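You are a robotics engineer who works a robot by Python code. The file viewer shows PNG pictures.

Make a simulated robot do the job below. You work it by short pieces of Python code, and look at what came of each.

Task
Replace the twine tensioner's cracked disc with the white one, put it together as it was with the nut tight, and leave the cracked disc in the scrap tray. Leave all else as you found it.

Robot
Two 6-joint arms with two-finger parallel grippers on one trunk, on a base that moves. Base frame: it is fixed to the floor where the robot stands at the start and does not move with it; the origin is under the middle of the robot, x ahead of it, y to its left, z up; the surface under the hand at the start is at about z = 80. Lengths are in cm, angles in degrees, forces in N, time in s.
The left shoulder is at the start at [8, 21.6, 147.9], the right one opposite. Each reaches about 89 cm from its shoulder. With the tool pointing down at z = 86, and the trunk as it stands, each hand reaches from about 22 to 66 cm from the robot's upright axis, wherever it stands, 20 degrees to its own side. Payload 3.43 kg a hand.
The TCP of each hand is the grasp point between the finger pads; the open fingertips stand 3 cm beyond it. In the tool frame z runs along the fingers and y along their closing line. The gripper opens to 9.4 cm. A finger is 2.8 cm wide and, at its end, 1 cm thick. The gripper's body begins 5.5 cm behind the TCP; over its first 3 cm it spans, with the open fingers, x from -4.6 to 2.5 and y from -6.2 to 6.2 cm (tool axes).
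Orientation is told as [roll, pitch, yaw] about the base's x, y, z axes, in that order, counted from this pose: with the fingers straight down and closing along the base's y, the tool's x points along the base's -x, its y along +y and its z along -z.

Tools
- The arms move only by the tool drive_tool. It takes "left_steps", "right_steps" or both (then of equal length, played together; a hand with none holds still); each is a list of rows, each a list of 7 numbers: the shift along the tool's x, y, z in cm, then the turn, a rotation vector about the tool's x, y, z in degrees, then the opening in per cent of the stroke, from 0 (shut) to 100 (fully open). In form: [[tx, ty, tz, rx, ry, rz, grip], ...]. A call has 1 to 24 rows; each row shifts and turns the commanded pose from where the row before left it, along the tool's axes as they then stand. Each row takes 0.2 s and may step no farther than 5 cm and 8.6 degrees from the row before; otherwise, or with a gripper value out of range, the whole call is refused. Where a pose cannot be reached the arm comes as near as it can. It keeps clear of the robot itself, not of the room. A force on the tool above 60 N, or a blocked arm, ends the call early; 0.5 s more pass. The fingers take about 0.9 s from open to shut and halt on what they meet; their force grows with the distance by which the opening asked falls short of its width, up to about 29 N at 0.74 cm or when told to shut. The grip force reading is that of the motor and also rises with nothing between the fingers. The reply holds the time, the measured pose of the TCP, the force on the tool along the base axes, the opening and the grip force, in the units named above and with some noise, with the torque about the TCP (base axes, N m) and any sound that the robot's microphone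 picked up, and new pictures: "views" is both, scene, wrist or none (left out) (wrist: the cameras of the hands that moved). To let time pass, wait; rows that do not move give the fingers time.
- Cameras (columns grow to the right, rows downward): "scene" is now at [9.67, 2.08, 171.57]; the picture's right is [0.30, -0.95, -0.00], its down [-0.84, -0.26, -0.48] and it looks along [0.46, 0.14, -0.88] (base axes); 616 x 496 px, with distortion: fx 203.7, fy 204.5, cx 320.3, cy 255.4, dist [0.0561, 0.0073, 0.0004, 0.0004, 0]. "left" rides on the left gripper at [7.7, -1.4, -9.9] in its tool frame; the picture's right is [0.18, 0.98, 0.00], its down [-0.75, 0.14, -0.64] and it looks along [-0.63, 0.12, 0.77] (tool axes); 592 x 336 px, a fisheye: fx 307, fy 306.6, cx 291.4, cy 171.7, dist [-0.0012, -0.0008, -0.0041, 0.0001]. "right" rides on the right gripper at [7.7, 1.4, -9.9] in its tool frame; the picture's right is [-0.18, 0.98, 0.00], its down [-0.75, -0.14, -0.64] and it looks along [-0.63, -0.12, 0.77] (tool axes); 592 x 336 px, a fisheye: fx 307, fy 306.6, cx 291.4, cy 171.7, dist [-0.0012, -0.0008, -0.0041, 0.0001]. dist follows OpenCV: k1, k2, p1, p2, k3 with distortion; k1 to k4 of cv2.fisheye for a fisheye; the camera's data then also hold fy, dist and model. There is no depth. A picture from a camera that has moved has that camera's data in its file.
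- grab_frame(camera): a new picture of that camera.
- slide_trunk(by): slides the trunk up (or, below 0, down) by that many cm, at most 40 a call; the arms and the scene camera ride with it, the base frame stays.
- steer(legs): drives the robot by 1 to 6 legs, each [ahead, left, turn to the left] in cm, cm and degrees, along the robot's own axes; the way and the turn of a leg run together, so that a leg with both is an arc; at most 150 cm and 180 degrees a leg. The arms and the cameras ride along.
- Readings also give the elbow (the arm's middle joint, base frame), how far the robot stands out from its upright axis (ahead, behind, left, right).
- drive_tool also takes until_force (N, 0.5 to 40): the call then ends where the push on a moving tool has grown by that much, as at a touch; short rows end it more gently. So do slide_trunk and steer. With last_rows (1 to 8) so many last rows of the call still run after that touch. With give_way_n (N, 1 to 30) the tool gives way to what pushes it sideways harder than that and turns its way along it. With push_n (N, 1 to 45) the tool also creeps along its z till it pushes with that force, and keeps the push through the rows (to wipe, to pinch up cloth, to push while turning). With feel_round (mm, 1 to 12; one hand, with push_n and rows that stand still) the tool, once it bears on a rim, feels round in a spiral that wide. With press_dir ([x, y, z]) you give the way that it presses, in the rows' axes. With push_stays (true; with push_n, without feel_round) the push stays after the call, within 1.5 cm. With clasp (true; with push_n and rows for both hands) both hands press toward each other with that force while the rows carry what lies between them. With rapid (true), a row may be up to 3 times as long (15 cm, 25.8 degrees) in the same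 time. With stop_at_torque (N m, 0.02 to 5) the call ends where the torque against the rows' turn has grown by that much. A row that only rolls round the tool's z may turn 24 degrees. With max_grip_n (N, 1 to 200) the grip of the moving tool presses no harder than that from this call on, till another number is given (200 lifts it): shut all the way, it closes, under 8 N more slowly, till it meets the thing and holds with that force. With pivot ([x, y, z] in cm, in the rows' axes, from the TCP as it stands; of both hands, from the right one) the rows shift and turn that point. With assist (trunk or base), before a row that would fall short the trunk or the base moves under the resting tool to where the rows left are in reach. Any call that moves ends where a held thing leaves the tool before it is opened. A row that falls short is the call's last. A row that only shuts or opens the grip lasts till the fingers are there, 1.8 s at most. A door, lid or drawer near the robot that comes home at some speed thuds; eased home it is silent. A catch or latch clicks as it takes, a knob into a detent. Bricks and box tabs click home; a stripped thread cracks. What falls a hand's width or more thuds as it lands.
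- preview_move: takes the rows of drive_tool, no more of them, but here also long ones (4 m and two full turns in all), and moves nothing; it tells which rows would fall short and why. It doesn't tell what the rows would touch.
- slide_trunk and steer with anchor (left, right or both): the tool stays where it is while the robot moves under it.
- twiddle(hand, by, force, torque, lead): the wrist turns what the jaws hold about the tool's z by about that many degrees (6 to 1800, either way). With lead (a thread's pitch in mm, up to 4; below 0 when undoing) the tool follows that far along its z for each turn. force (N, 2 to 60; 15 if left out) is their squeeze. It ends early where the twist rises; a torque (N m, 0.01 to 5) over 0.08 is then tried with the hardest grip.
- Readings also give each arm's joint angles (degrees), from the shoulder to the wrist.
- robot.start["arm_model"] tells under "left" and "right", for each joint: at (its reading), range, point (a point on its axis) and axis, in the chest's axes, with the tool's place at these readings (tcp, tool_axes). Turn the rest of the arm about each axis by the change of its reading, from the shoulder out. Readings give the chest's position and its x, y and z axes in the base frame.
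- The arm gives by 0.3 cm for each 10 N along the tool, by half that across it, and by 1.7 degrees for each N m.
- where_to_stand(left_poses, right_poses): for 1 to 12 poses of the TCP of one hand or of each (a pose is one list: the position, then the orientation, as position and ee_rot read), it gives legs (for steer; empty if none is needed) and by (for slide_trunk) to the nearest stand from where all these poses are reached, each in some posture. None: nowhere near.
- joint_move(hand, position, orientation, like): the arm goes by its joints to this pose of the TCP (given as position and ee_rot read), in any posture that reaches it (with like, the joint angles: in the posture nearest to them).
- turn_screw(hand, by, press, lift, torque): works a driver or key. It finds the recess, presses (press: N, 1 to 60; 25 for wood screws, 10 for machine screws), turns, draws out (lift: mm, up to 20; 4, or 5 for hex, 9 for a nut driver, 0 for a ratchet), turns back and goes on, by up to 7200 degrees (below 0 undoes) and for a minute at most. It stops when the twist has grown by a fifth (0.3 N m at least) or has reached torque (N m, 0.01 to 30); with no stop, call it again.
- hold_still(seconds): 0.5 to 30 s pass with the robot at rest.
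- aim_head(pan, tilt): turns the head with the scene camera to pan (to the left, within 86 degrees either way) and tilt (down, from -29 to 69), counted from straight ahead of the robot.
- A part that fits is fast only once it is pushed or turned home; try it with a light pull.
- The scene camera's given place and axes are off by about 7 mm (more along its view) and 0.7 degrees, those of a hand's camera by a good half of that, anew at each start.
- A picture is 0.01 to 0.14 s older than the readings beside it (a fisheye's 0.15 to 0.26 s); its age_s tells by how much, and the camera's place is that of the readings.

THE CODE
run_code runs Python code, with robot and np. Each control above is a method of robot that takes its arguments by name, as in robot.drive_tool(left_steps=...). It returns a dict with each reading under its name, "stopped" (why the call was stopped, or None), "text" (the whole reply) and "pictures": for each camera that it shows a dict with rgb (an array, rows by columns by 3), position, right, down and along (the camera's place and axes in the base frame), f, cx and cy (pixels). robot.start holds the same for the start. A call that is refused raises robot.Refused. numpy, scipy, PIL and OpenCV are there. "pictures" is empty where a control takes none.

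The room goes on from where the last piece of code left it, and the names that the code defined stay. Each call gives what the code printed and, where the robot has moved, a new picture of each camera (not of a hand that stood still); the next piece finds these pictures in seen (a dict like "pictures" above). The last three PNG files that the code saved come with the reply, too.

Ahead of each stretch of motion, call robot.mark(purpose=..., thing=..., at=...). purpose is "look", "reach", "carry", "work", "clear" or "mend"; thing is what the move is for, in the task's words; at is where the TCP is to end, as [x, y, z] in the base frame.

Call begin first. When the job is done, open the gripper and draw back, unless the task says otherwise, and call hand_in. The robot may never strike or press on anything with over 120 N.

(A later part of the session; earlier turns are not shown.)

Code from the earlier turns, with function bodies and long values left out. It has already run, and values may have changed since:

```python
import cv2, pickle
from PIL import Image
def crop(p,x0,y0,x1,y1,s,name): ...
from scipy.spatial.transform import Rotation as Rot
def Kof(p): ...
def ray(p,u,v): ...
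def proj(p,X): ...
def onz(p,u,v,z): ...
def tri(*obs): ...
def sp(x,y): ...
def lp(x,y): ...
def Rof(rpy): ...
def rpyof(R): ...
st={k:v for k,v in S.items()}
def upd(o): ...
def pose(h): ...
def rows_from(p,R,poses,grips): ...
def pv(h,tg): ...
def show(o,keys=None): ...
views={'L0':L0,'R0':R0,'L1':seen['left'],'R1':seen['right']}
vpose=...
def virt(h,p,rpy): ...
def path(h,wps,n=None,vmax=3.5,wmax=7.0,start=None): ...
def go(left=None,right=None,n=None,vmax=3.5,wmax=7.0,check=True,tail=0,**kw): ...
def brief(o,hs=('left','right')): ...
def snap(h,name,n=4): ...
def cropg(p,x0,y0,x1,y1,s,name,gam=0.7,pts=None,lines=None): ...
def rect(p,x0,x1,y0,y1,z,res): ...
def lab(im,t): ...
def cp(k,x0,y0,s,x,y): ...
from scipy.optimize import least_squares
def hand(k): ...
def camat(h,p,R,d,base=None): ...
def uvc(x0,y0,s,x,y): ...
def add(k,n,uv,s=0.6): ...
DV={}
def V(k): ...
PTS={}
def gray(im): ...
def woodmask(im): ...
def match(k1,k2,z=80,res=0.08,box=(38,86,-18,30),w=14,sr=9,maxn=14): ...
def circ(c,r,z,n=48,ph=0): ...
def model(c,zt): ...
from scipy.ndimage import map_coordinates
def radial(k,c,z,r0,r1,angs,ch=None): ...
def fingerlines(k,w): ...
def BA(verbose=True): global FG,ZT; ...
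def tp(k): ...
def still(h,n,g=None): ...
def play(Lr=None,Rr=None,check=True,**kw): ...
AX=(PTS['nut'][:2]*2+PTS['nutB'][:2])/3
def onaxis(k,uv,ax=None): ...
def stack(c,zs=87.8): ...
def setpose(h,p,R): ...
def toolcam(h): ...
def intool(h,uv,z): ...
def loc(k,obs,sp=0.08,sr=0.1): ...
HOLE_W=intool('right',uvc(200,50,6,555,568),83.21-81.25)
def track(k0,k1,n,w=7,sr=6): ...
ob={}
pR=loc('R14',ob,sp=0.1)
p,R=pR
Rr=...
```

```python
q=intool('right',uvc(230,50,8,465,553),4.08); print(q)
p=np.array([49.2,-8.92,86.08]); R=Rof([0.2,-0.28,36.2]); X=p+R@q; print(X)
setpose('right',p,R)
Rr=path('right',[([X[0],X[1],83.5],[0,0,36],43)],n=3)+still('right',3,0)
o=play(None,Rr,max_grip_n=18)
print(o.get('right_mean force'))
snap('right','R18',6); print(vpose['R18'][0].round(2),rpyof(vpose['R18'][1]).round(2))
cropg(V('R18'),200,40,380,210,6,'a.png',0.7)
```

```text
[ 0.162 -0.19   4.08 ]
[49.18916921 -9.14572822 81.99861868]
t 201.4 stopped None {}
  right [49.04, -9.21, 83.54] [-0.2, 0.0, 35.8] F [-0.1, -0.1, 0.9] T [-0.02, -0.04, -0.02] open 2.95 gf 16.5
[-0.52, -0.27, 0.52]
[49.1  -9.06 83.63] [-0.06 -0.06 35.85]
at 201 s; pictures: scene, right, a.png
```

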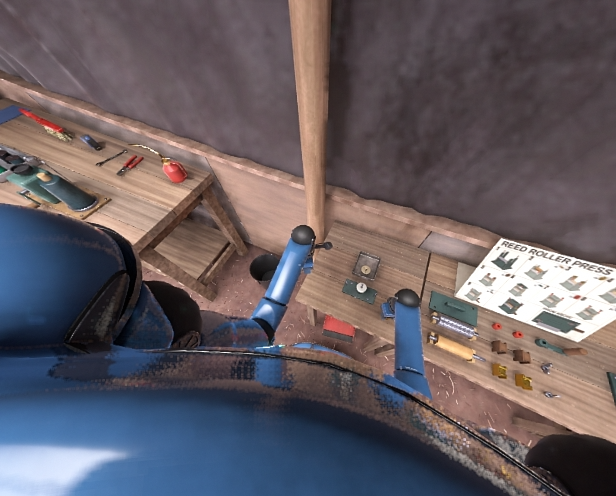

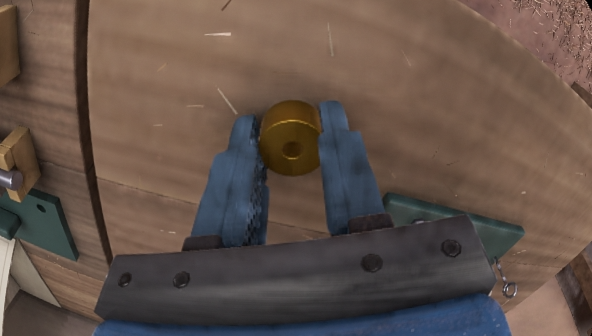

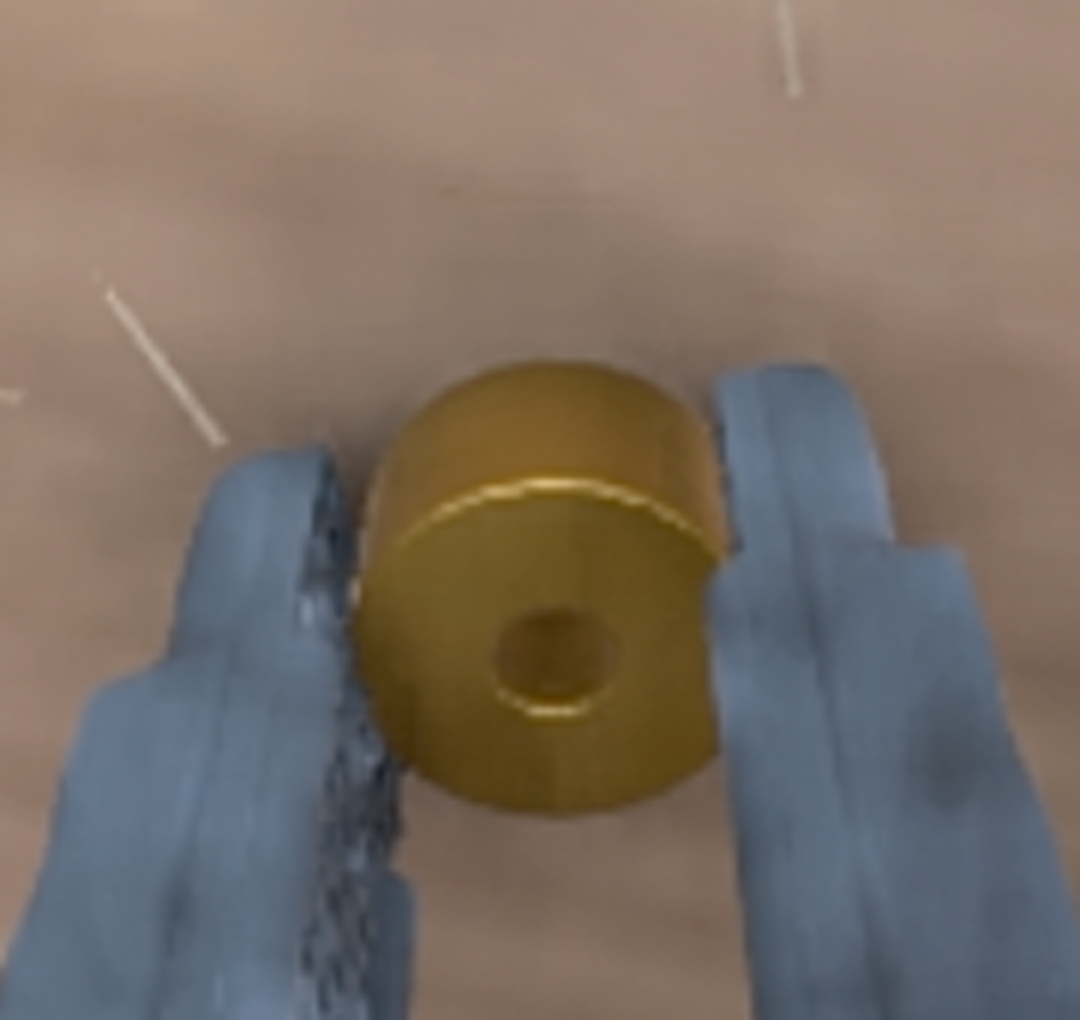

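```python
HOLE_S=intool('right',uvc(200,40,6,555,660),1.55); print(HOLE_S)
st['right_position']=[49.12,-9.14,83.56]; st['right_ee_rot']=[-0.1,-0.03,35.85]
robot.mark(purpose='carry',thing='brass sleeve',at=[53.27,5.79,89.35])
o=go(right=[([49.15,-8.9,86.2],[0,0,36],0),([50.2,-5,92],[0,0,36],0),([52,1.2,94.1],[0,0,36],0),([AX[0]-0.03,AX[1]-0.15,93.0],[0,0,36],0)],tail=2,vmax=3.0)
snap('right','R19',6); print(vpose['R19'][0].round(2),rpyof(vpose['R19'][1]).round(2))
cropg(V('R19'),200,10,380,190,6,'a.png',0.8,pts=[PTS['tip'],PTS['scr1'],PTS['scr2'],PTS['eR'],PTS['eL']])
```

```text
[-0.043  0.005  1.55 ]
t 204.1 stopped None {}
  right [53.19, 5.61, 92.9] [-0.2, 0.1, 35.8] F [0.6, -0.3, -0.7] T [-0.02, 0.01, -0.01] open 2.95 gf 16.5
[53.33  5.53 92.84] [-0.    0.08 35.87]
at 204 s; pictures: scene, right, a.png
```

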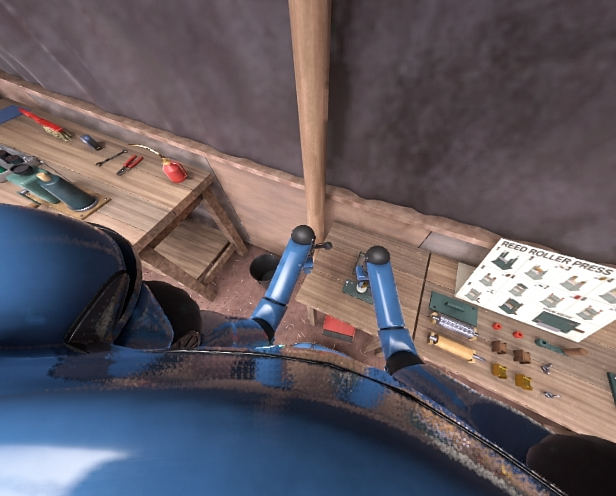

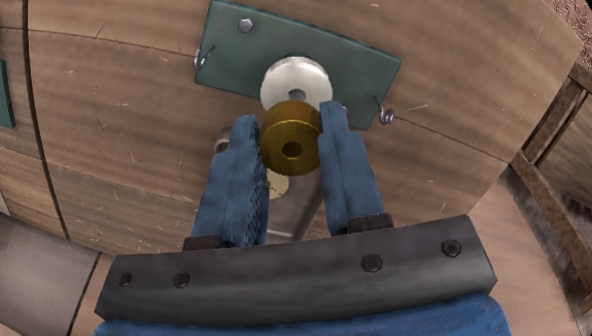

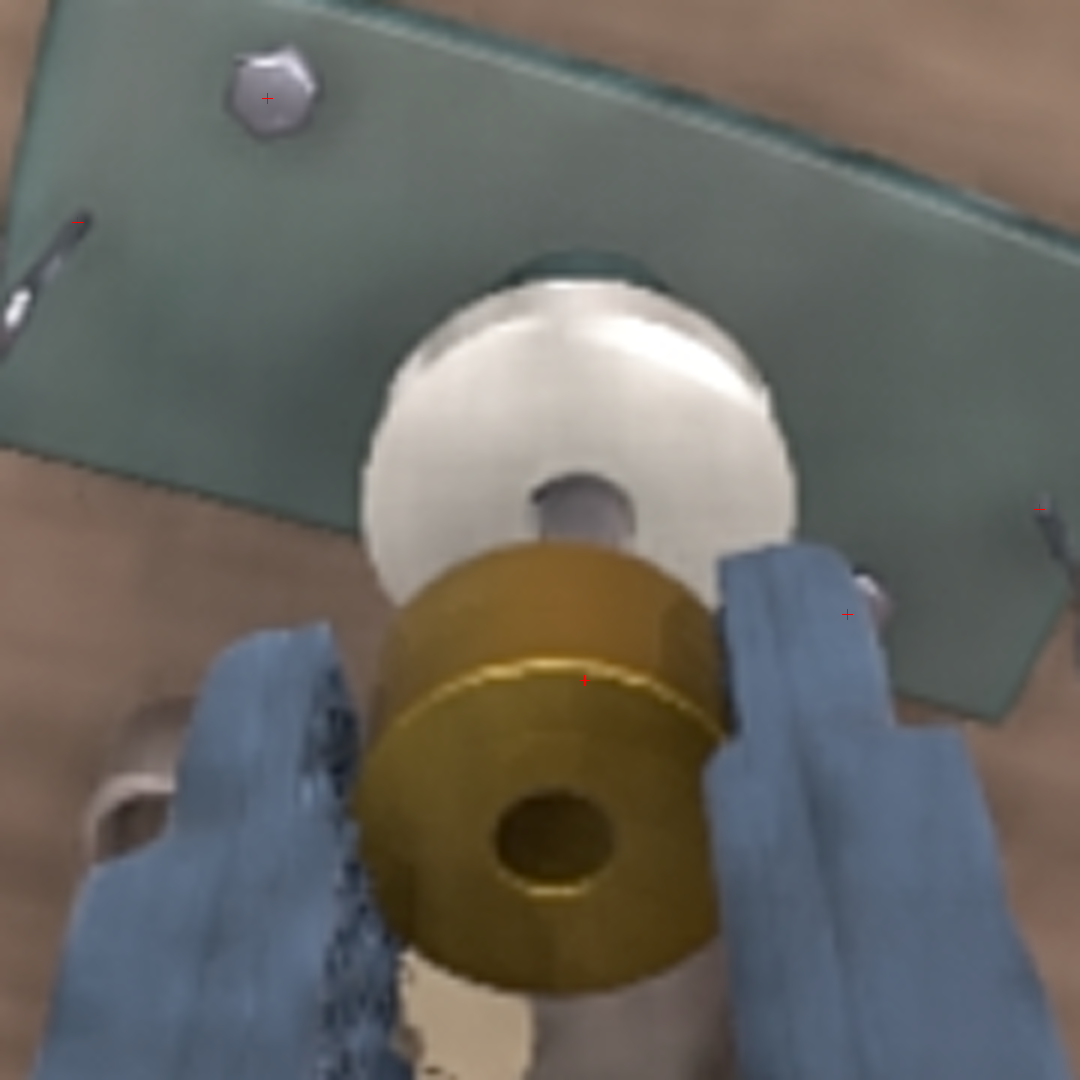

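```python
pR=loc('R19',{'scr1':uvc(200,10,6,272,95),'eR':uvc(200,10,6,84,219),'eL':uvc(200,10,6,1044,506)},sp=0.1)
p,R=pR; print('hole bottom',p+R@(HOLE_S+[0,0,2]),'axis',AX,'shank',onaxis('R19',uvc(200,10,6,587,520)))
R1=Rof([0,0,35.9]); tgt=np.array([*AX,0])-(R1@HOLE_S)*[1,1,0]; print(tgt-p)
zs=[p[2]-0.08,92.7,92.5,92.3,92.1,91.9,91.7,91.5,91.25,90.9,90.45,90.05,89.8,89.62,89.46,89.3,89.14,88.98,88.82]
Rr=rows_from(p,R,[(np.array([tgt[0],tgt[1],z]),R1) for z in zs],[0]*len(zs))
o=play(None,Rr,until_force=4.5)
snap('right','R20',6); print(vpose['R20'][0].round(2),rpyof(vpose['R20'][1]).round(2))
cropg(V('R20'),200,40,380,210,6,'a.png',0.8)
```

```text
R19 loc [53.38  5.49 92.87] [-1.000e-02  8.000e-02  3.586e+01] d [ 0.05 -0.05  0.03 -0.01 -0.01 -0.  ] res px [ 0.1 -0.  -0.2  0.  -0.   0.1]
hole bottom [53.4088782   5.51153035 89.32158578] axis [53.26743872  5.79420293] shank [53.27   5.79  85.758]
[ -0.14480073   0.27908476 -92.87164216]
t 208.4 stopped stopped in row 19 (right hand): the force on the tool changed by as much as was asked; the commanded pose now lies on the row's line, as far along as the tool got {}
  right [53.17, 5.86, 89.41] [-0.2, 0.0, 35.8] F [0.2, -1.3, 1.0] T [0.0, -0.04, -0.01] open 2.95 gf 17.0
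[53.17  5.87 89.52] [-8.000e-02 -3.000e-02  3.583e+01]
at 208 s; pictures: scene, right, a.png
```

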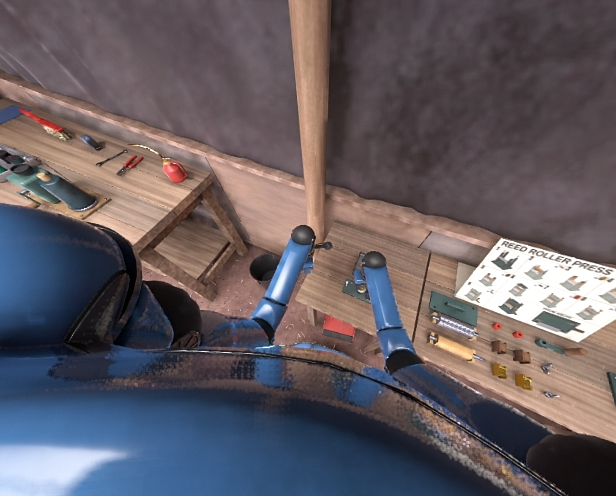

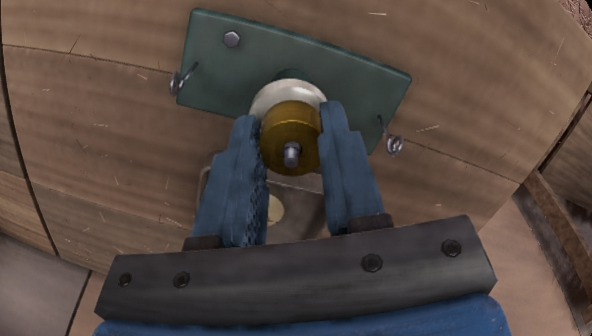

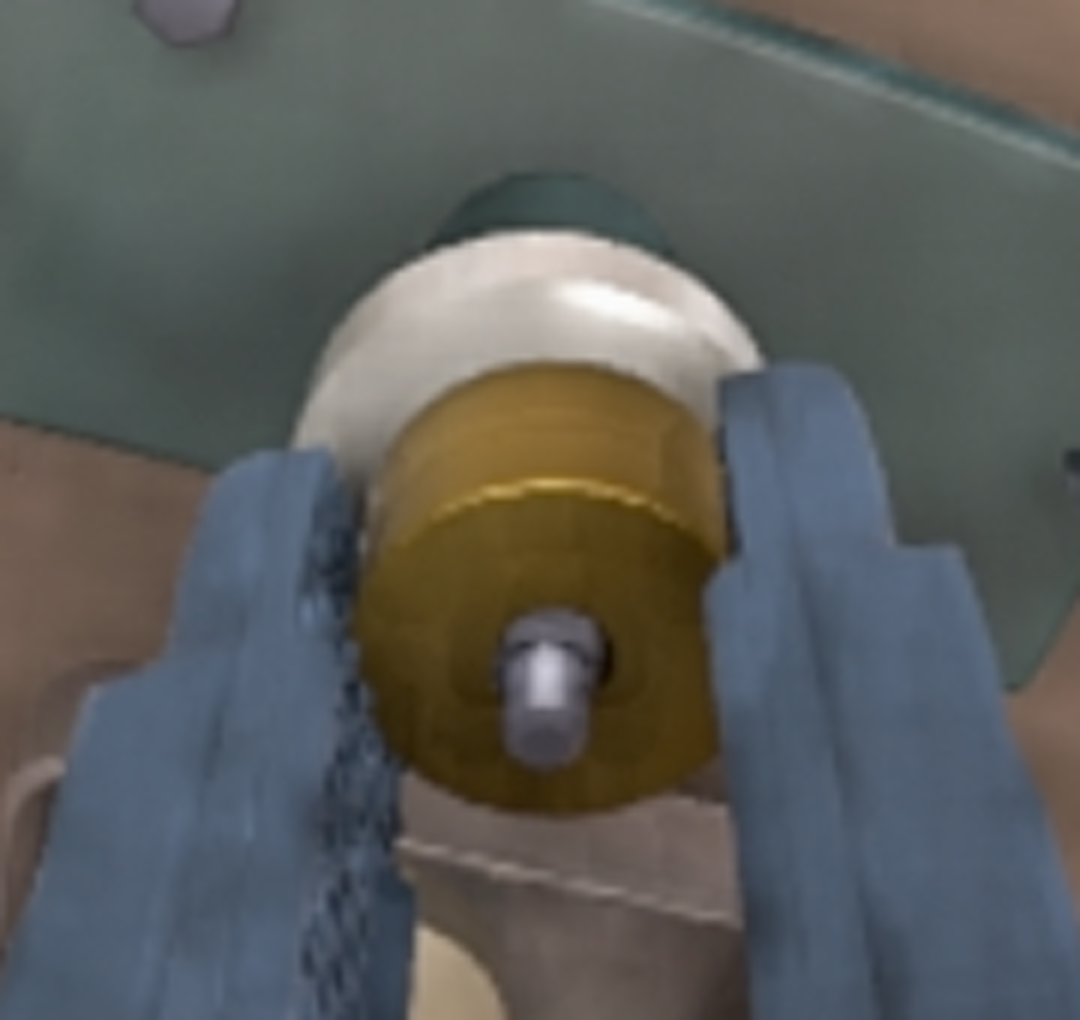

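```python
snap('left','L9',10)
def enh(k,x0,y0,x1,y1,s,lo,hi,lines=None,cam=None):
    v=dict(cam if cam is not None else views[k]); v['rgb']=(np.clip((views[k]['rgb'].astype(float)-lo)/(hi-lo),0,1)*255).astype(np.uint8)
    return cropg(v,x0,y0,x1,y1,s,None,0.7,lines=lines)
Image.fromarray(np.hstack([enh('L7',250,100,330,185,8,0,130),enh('L8',250,100,330,185,8,0,130),enh('L9',250,100,330,185,8,0,110)])).save('a.png')
```

```text
at 208 s; pictures: a.png
```

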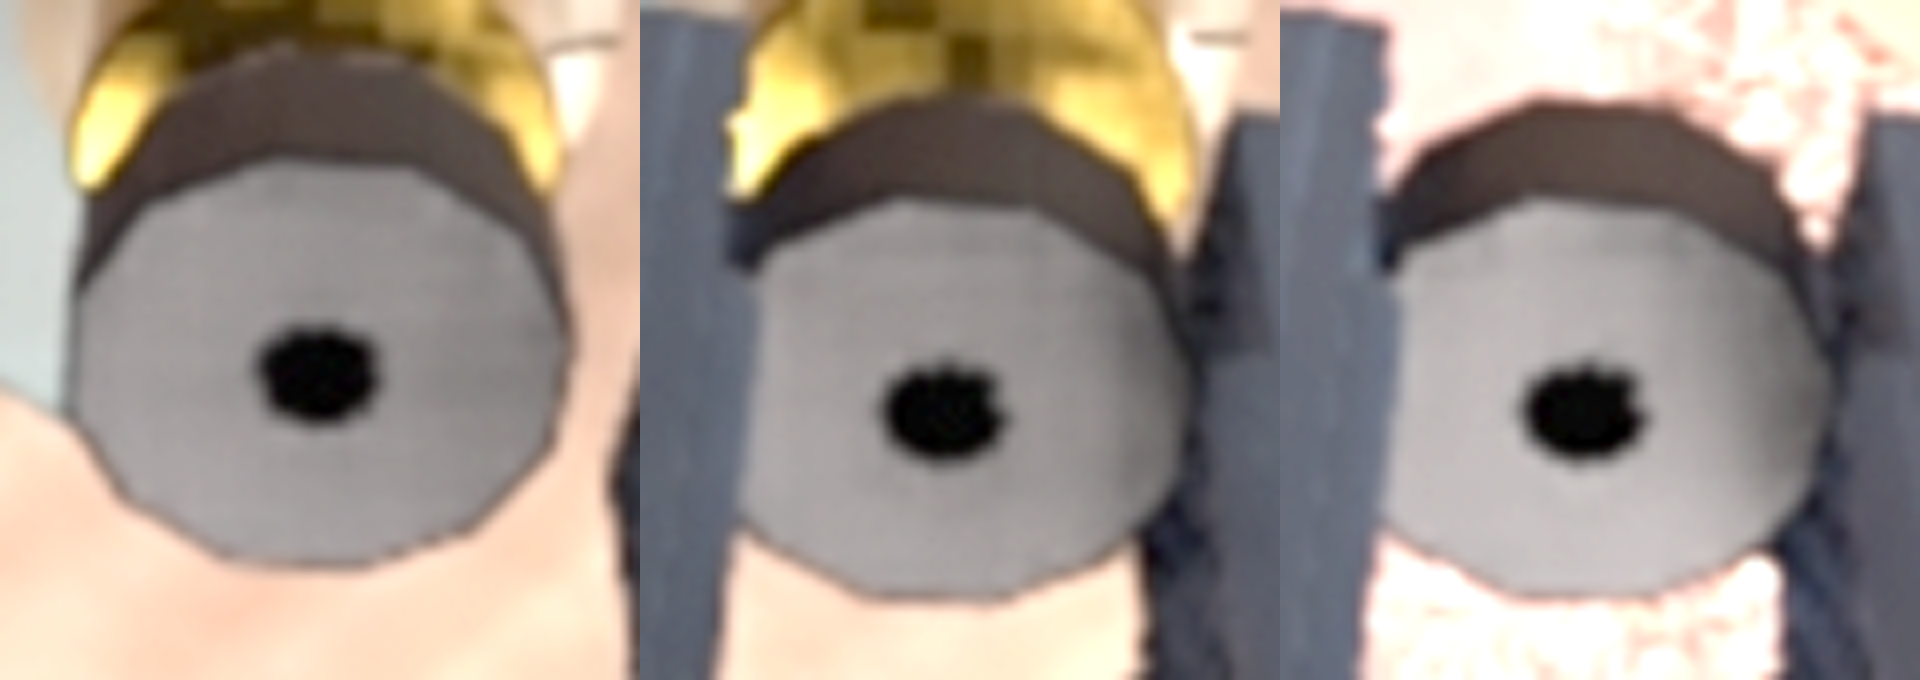

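```python
TC=toolcam('left')
def nutgeom(x):
    cx,cy,cz,tx,ty,ph,Rr_,H=x
    Q=Rot.from_rotvec([tx,ty,0],degrees=True).as_matrix(); a=np.radians(ph+15+30*np.arange(-6,7))
    ring=np.stack([Rr_*np.cos(a),Rr_*np.sin(a),0*a],1)
    return np.array([cx,cy,cz])+ring@Q.T, np.array([cx,cy,cz])+(ring+[0,0,H])@Q.T, np.degrees(a[:-1])+15
def fitnut(k,x0,free,topE,botE,holeuv):
    g=views[k]['rgb'].astype(float)@[.5,.4,.1]; g=np.sqrt(g); x=np.array(x0,float)
    for it in range(5):
        top,bot,ang=nutgeom(x); M=[]
        for w,(ring,E) in enumerate(((top,topE),(bot,botE))):
            for i,an in enumerate(ang):
                if not any(abs((an-x[5]-e+180)%360-180)<5 for e in E): continue
                a,b=proj(TC,ring[i:i+2]); n=np.array([b[1]-a[1],a[0]-b[0]]); n/=np.linalg.norm(n)
                for t in np.linspace(.15,.85,7):
                    m=a+t*(b-a); s=np.arange(-2.2,2.21,0.1); P=m+s[:,None]*n
                    pr=map_coordinates(g,[P[:,1],P[:,0]],order=3); gr=np.abs(np.gradient(pr))**4
                    M.append((w,i,m+n*(s*gr).sum()/gr.sum()))
        def f(y):
            z=x.copy(); z[free]=y; G=nutgeom(z); U=[proj(TC,G[0]),proj(TC,G[1])]; r=[]
            for w,i,m in M:
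                a,b=U[w][i],U[w][i+1]; n=np.array([b[1]-a[1],a[0]-b[0]]); r.append((m-a)@n/np.linalg.norm(n))
            return np.concatenate([np.array(r)/0.4,(proj(TC,z[:3])[0]-holeuv)/0.2])
        s=least_squares(f,x[free],loss='soft_l1'); x[free]=s.x
    sd=np.sqrt(np.diag(np.linalg.inv(s.jac.T@s.jac)))
    print(k,x.round(3),'sd',sd.round(3),'rms',np.sqrt(np.mean(s.fun**2)).round(2)); return x
E_top=[0,30,-30,60,180,150,-150]; E_bot=[0,30,-30]
x7=fitnut('L7',[0.06,0.05,1.55,0.3,0.3,0,1.45,1.2],[0,1,4,5,6,7],E_top,E_bot,uvc(250,100,8,317,375))
x8=fitnut('L8',[-0.05,0,1.4,0,0,0,x7[6],x7[7]],[0,2,4,5],E_top,E_bot,uvc(250,100,8,303,413))
x9=fitnut('L9',[-0.05,0,1.4,0,0,0,x7[6],x7[7]],[0,1,2,4,5],E_top,E_bot,uvc(250,100,8,303,413))
x8b=fitnut('L8',[-0.05,0,1.4,0,x7[4],0,x7[6],x7[7]],[0,1,2,5],E_top,E_bot,uvc(250,100,8,303,413))
ims=[]
for k,x in(('L7',x7),('L9',x9)):
    cam=dict(TC); G=nutgeom(x); ims.append(enh(k,250,100,330,185,8,0,130,lines=[(G[0],(255,0,0)),(G[1][3:9],(0,255,0))],cam=cam))
Image.fromarray(np.hstack(ims)).save('a.png')
loc('L8',{'scr1':uvc(200,40,6,928,49),'scr2':uvc(200,40,6,178,355)})
for k in('L7','L8'):
    p,R=tp(k); print(k,'axis in tool',R.T@(np.array([*AX,89.5])-p),'vertical in tool',np.degrees(R.T@[0,0,-1]))
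```

```text
L7 [ 0.07   0.017  1.55   0.3    2.531 -5.975  1.514  1.207] sd [0.005 0.006 0.929 1.035 0.015 0.036] rms 1.4
L8 [-0.386  0.     1.803  0.     0.128 -5.501  1.514  1.207] sd [0.016 0.025 0.277 0.903] rms 0.74
L9 [-0.421  0.023  1.856  0.    -0.113 -6.959  1.514  1.207] sd [0.02  0.007 0.033 0.312 0.957] rms 0.73
L8 [-0.298 -0.011  1.657  0.     2.531 -5.83   1.514  1.207] sd [0.023 0.01  0.032 1.316] rms 1.39
L8 loc [53.46  5.8  92.2 ] [  0.7   -0.26 125.71] d [-0.03 -0.18  0.01 -0.06  0.01 -0.  ] res px [ 0.5 -0.2 -0.  -0.1]
L7 axis in tool [0.07935321 0.04590414 2.27895886] vertical in tool [ 0.32977933 -0.2635268  57.2942244 ]
L8 axis in tool [-0.09207644  0.12993404  2.70050617] vertical in tool [ 0.2608329  -0.69711317 57.29094474]
at 208 s; pictures: a.png
```

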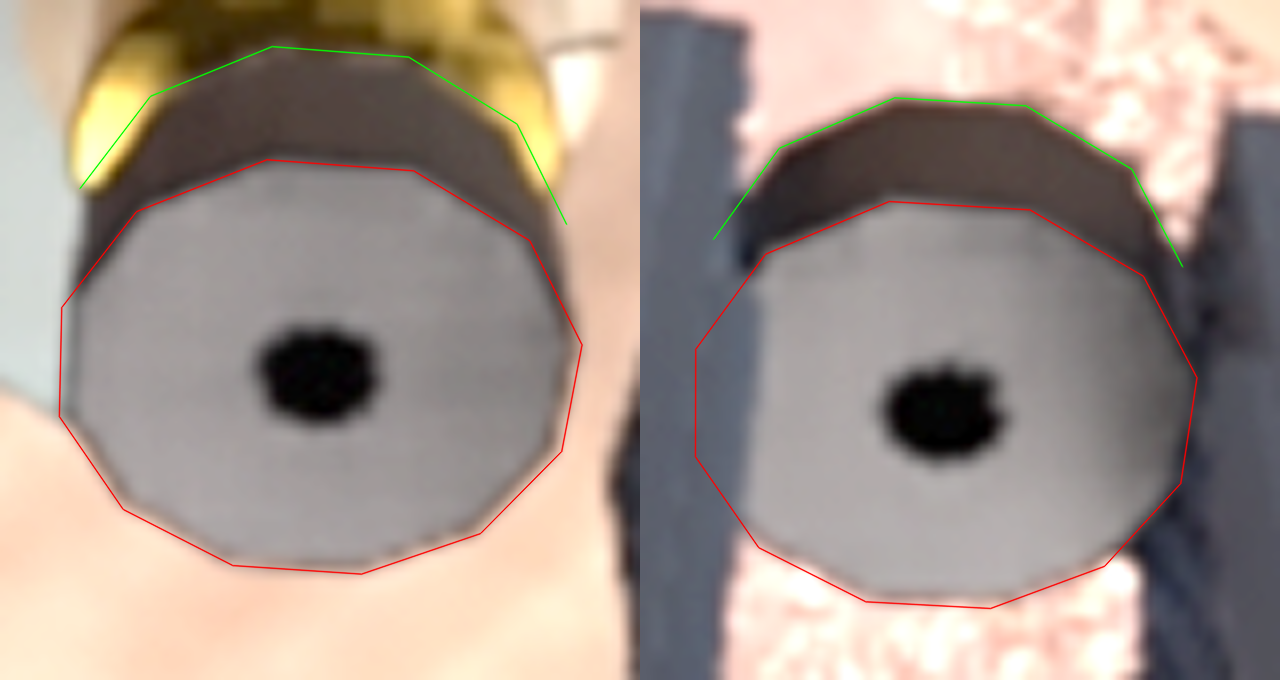

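```python
vpose['R3']=vpose['R2']; DV['R3']=DV['R2']
p8,R8_=tp('L8'); ims=[]
for zt_ in (1.25,1.55,1.85):
    q=intool('left',uvc(250,100,8,303,413),zt_); G=nutgeom([*q,0,0,-6,1.46,1.2])
    lines=[(p8+G[0]@R8_.T,(255,0,0)),(p8+G[1]@R8_.T,(0,255,0))]
    for sy in(-1,1):
        f=np.array([[1.37,sy*1.45,1.0],[1.37,sy*1.45,2.98],[-1.37,sy*1.45,2.98],[-1.37,sy*1.45,1.0]]); lines.append((p8+f@R8_.T,(255,255,0)))
    print(q); ims.append(enh('R3',500,165,555,230,11,0,150,lines=lines,cam=V('R3')))
Image.fromarray(np.hstack(ims)).save('a.png')
Image.fromarray(enh('R3',500,165,555,230,11,0,130,cam=V('R3'))).save('b.png')
```

```text
[ 0.041 -0.055  1.25 ]
[-0.174 -0.017  1.55 ]
[-0.39  0.02  1.85]
at 208 s; pictures: a.png, b.png
```

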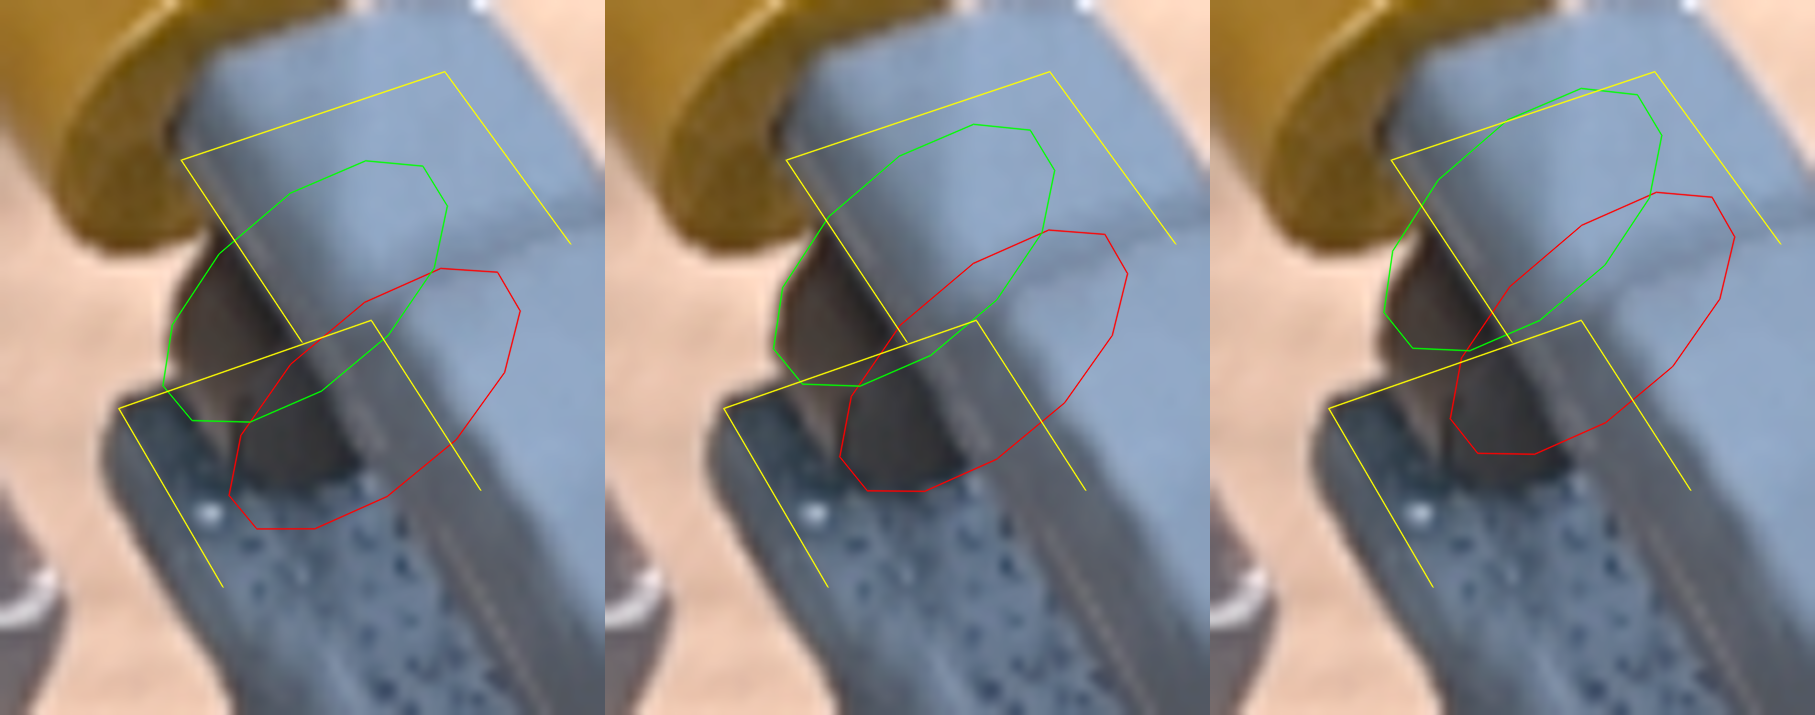

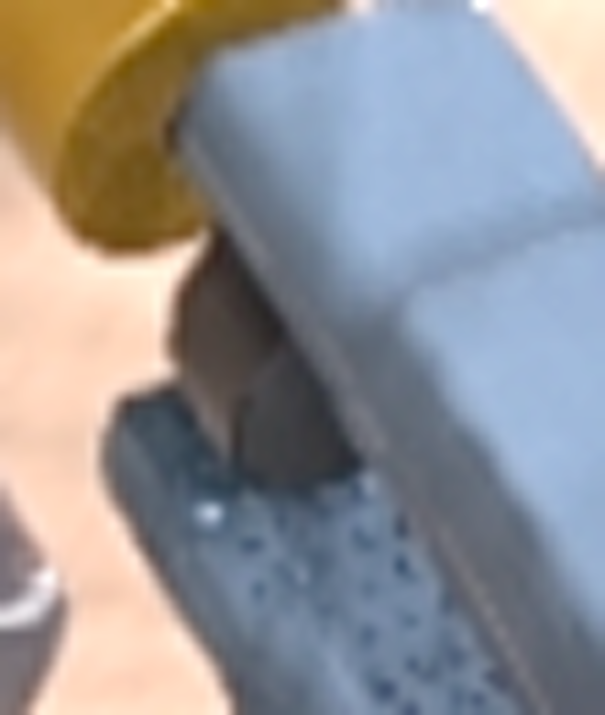

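```python
NUTT=np.array([-0.17,-0.02,1.55])
robot.mark(purpose='clear',thing='brass sleeve',at=[53,-15.5,95])
o=play(None,[[0,0,0,0,0,0,46]],check=False)
RL=Rof([0,0,125.8]); tl=np.array([*AX,0])-(RL@NUTT)*[1,1,0]; print(tl)
st['left_position']=[45.63,28.85,96.57]; st['left_ee_rot']=[0.2,-0.1,125.7]
Rr=path('right',[([53.2,5.83,91.5],[0,0,35.8],48),([53.15,5.0,93.8],[0,0,35.5],52),([53,-15.5,95],[0,0,28],70)],n=12)+still('right',6,70)
Lr=still('left',4)+path('left',[([52.4,9,95],[0,0,125.8],0),([tl[0],tl[1]+0.1,93.0],[0,0,125.8],0)],n=12)+still('left',2)
robot.mark(purpose='carry',thing="twine tensioner's nut",at=[float(tl[0]),float(tl[1]),91.8])
o=play(Lr,Rr)
snap('left','L10',6); print(vpose['L10'][0].round(2),rpyof(vpose['L10'][1]).round(2))
snap('right','R21',6)
cropg(V('L10'),200,20,380,190,6,'a.png',0.7,pts=[PTS['tip'],PTS['scr1'],PTS['scr2']])
cropg(V('R21'),465,115,585,245,8,'b.png',lines=stack(AX)[:3])
```

```text
t 209.0 stopped None {}
  right [53.16, 5.89, 89.44] [-0.2, 0.0, 35.8] F [-0.7, 0.4, -0.4] T [-0.02, -0.01, -0.02] open 4.34 gf 0.1
[53.35066025  5.64462292  0.        ]
t 213.2 stopped None {}
  left [53.73, 5.81, 92.9] [0.2, -0.1, 125.7] F [0.2, -0.3, 0.0] T [-0.01, 0.0, 0.0] open 2.73 gf 28.3
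  right [53.05, -15.72, 94.93] [0.2, 0.3, 28.2] F [-0.3, 0.7, -0.8] T [-0.03, 0.01, -0.01] open 6.53 gf 0.0
[53.85  5.85 93.03] [  0.26  -0.23 125.74]
at 213 s; pictures: scene, right, left, a.png, b.png
```

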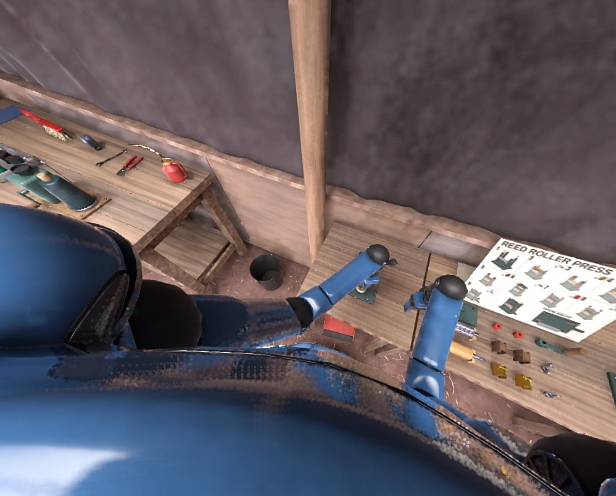

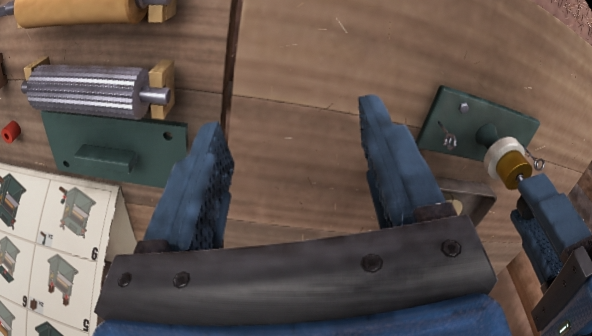

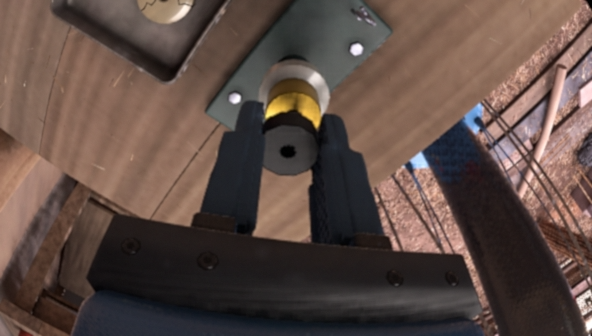

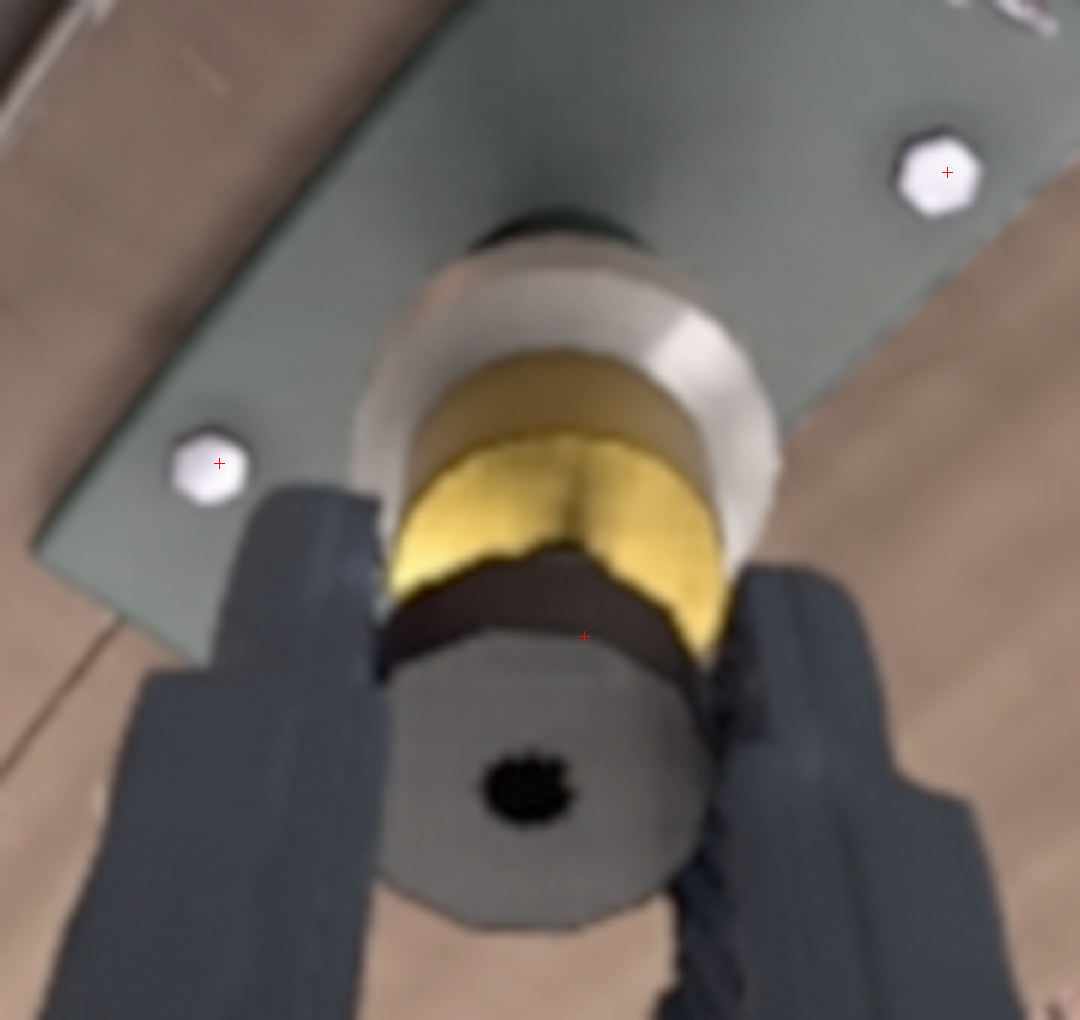

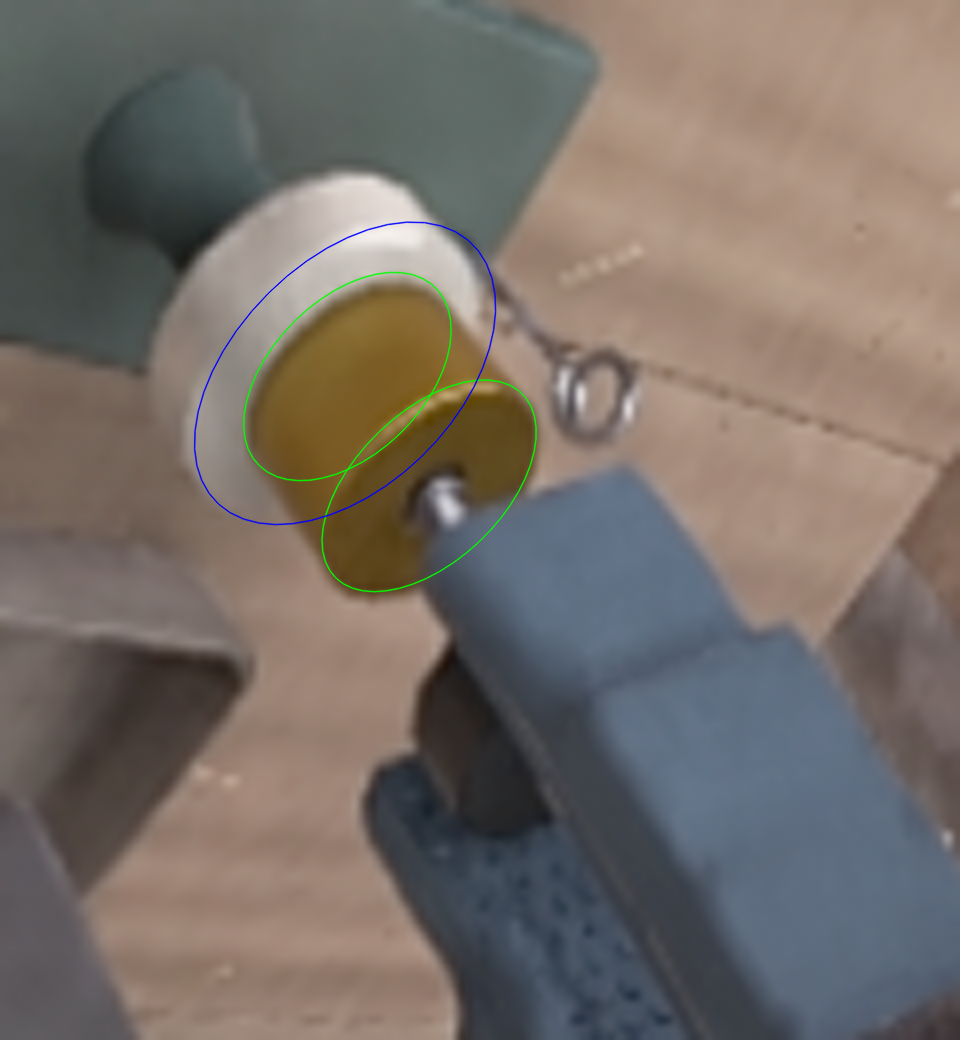

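```python
p,R=loc('L10',{'scr1':uvc(200,20,6,938,176),'scr2':uvc(200,20,6,209,468)},sp=0.1)
print('nut bottom',p+R@(NUTT+[0,0,1.9]))
Lr=rows_from(p,R,[(p*.4+.6*np.array([tl[0],tl[1],92.9]),RL),(np.array([tl[0],tl[1],92.6]),RL)],[0,0])+still('left',2)
o=play(Lr)
snap('left','L11',6); print(vpose['L11'][0].round(2),rpyof(vpose['L11'][1]).round(2))
ob={}
for n in('scr1','scr2'):
    uv,q=track('L10','L11',n); print(n,uv,q); ob[n]=uv
p,R=loc('L11',ob,sp=0.1); print('nut bottom',p+R@(NUTT+[0,0,1.9]),AX)
cropg(V('L11'),200,20,380,190,6,'a.png',0.7,pts=[PTS['tip'],PTS['scr1'],PTS['scr2']],lines=stack(AX)[:1])
```

```text
L10 loc [53.81  5.73 93.  ] [  0.28  -0.21 125.75] d [-0.05 -0.11 -0.04 -0.02  0.01  0.01] res px [ 0.  -0.1  0.2 -0. ]
nut bottom [53.70358449  5.88507289 89.54806842]
t 214.0 stopped None {}
  left [53.14, 5.51, 92.6] [-0.3, 0.0, 125.7] F [0.0, -0.2, -0.1] T [-0.01, 0.0, 0.0] open 2.73 gf 27.6
[53.23  5.66 92.63] [ -0.41  -0.18 125.74]
scr1 [351.26245899  46.04752175] 0.9934603
scr2 [228.49193458  95.96618353] 0.99091065
L11 loc [53.18  5.57 92.66] [ -0.39  -0.17 125.73] d [-0.05 -0.09  0.03 -0.02  0.01 -0.01] res px [ 0.3  0.  -0.1 -0.1]
nut bottom [53.10991176  5.73772531 89.20824324] [53.26743872  5.79420293]
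at 214 s; pictures: scene, left, a.png
```

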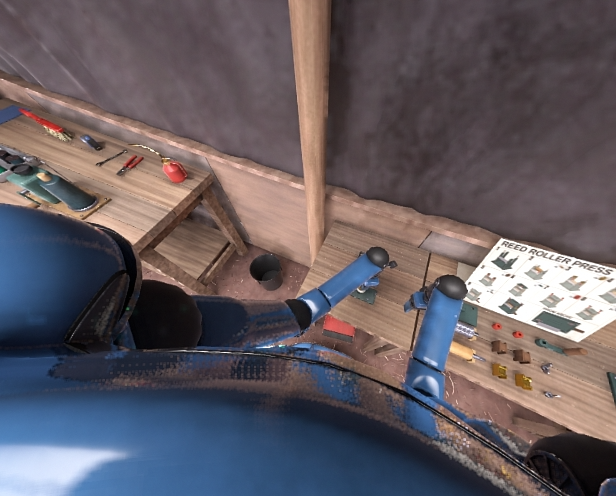

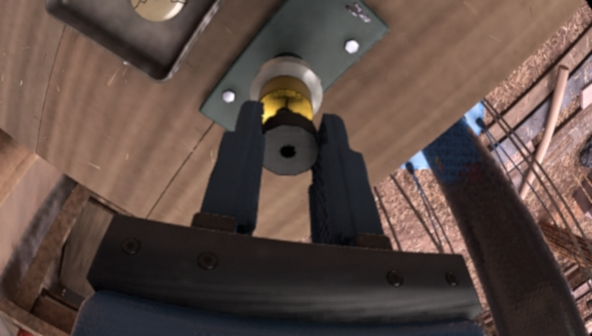

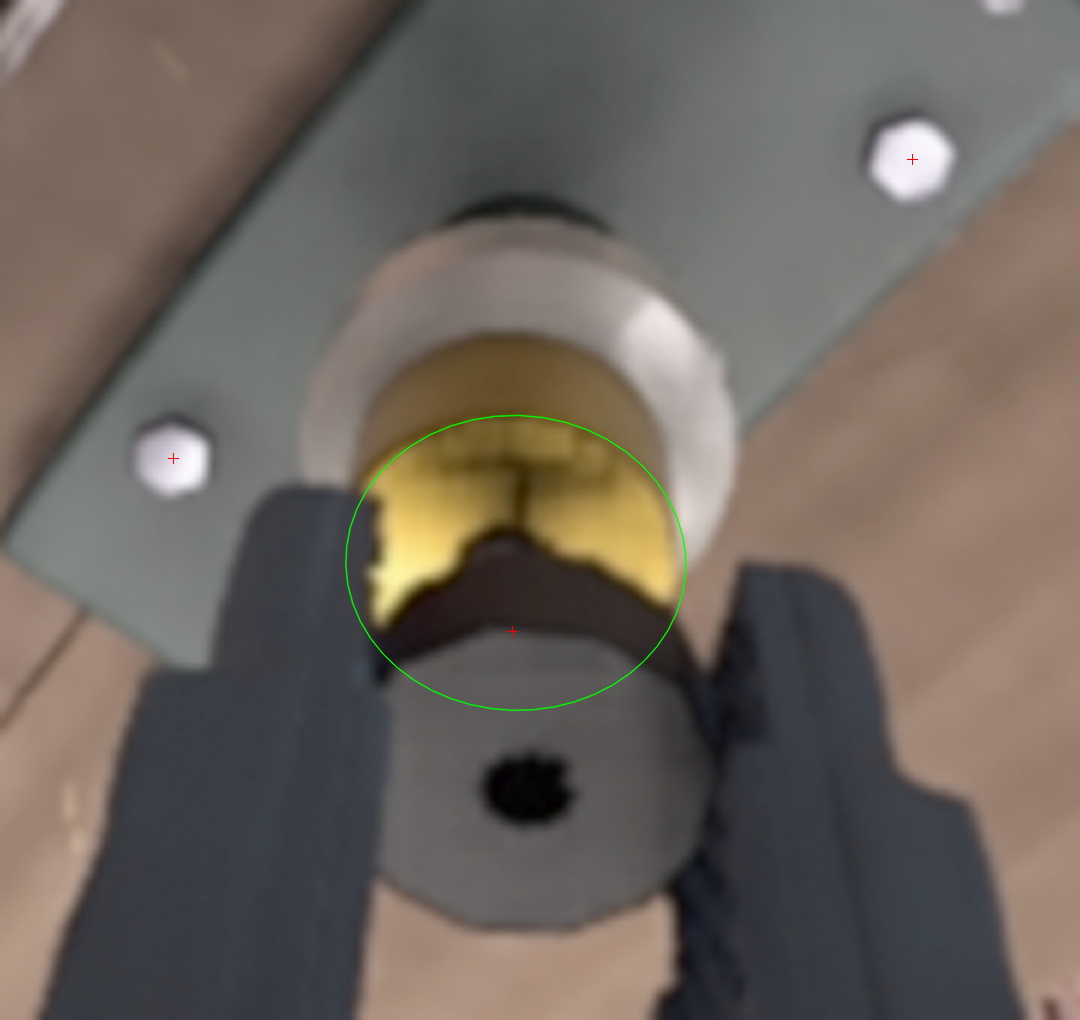

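```python
Rn=Rof([-0.25,-0.1,125.73])
pts=[(p+[0.12,0.04,dz],Rn) for dz in (-0.05,-0.18,-0.31,-0.44,-0.57,-0.7,-0.83,-0.96,-1.09,-1.22,-1.35)]
o=play(rows_from(p,R,pts,[0]*len(pts)),until_force=3.0)
snap('left','L12',6); print(vpose['L12'][0].round(2),rpyof(vpose['L12'][1]).round(2))
ob={}
for n in('scr1','scr2'):
    uv,q=track('L10','L12',n); print(n,uv,q); ob[n]=uv
p,R=loc('L12',ob,sp=0.1); print('nut bottom',p+R@(NUTT+[0,0,1.9]),AX)
cropg(V('L12'),200,20,380,190,6,'a.png',0.7,pts=[PTS['tip'],PTS['scr1'],PTS['scr2']],lines=stack(AX)[:1])
snap('right','R22',6)
cropg(V('R22'),465,115,585,245,8,'b.png')
```

```text
t 216.0 stopped stopped in row 7 (left hand): the force on the tool changed by as much as was asked; the commanded pose now lies on the row's line, as far along as the tool got {}
  left [53.18, 5.66, 92.03] [-0.3, 0.5, 125.8] F [0.5, 0.0, -0.3] T [0.01, -0.01, 0.01] open 2.73 gf 28.5
[53.19  5.91 92.15] [ -0.28   0.38 125.76]
scr1 [354.0878536   49.11387335] 0.9945199
scr2 [228.79252236  99.89567304] 0.9930067
L12 loc [53.26  5.72 92.13] [ -0.27   0.41 125.75] d [ 0.07 -0.19 -0.02 -0.04 -0.01 -0.01] res px [ 0.3 -0.2 -0.1 -0.2]
nut bottom [53.20186797  5.86056236 88.67499171] [53.26743872  5.79420293]
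at 216 s; pictures: scene, left, a.png, b.png
```

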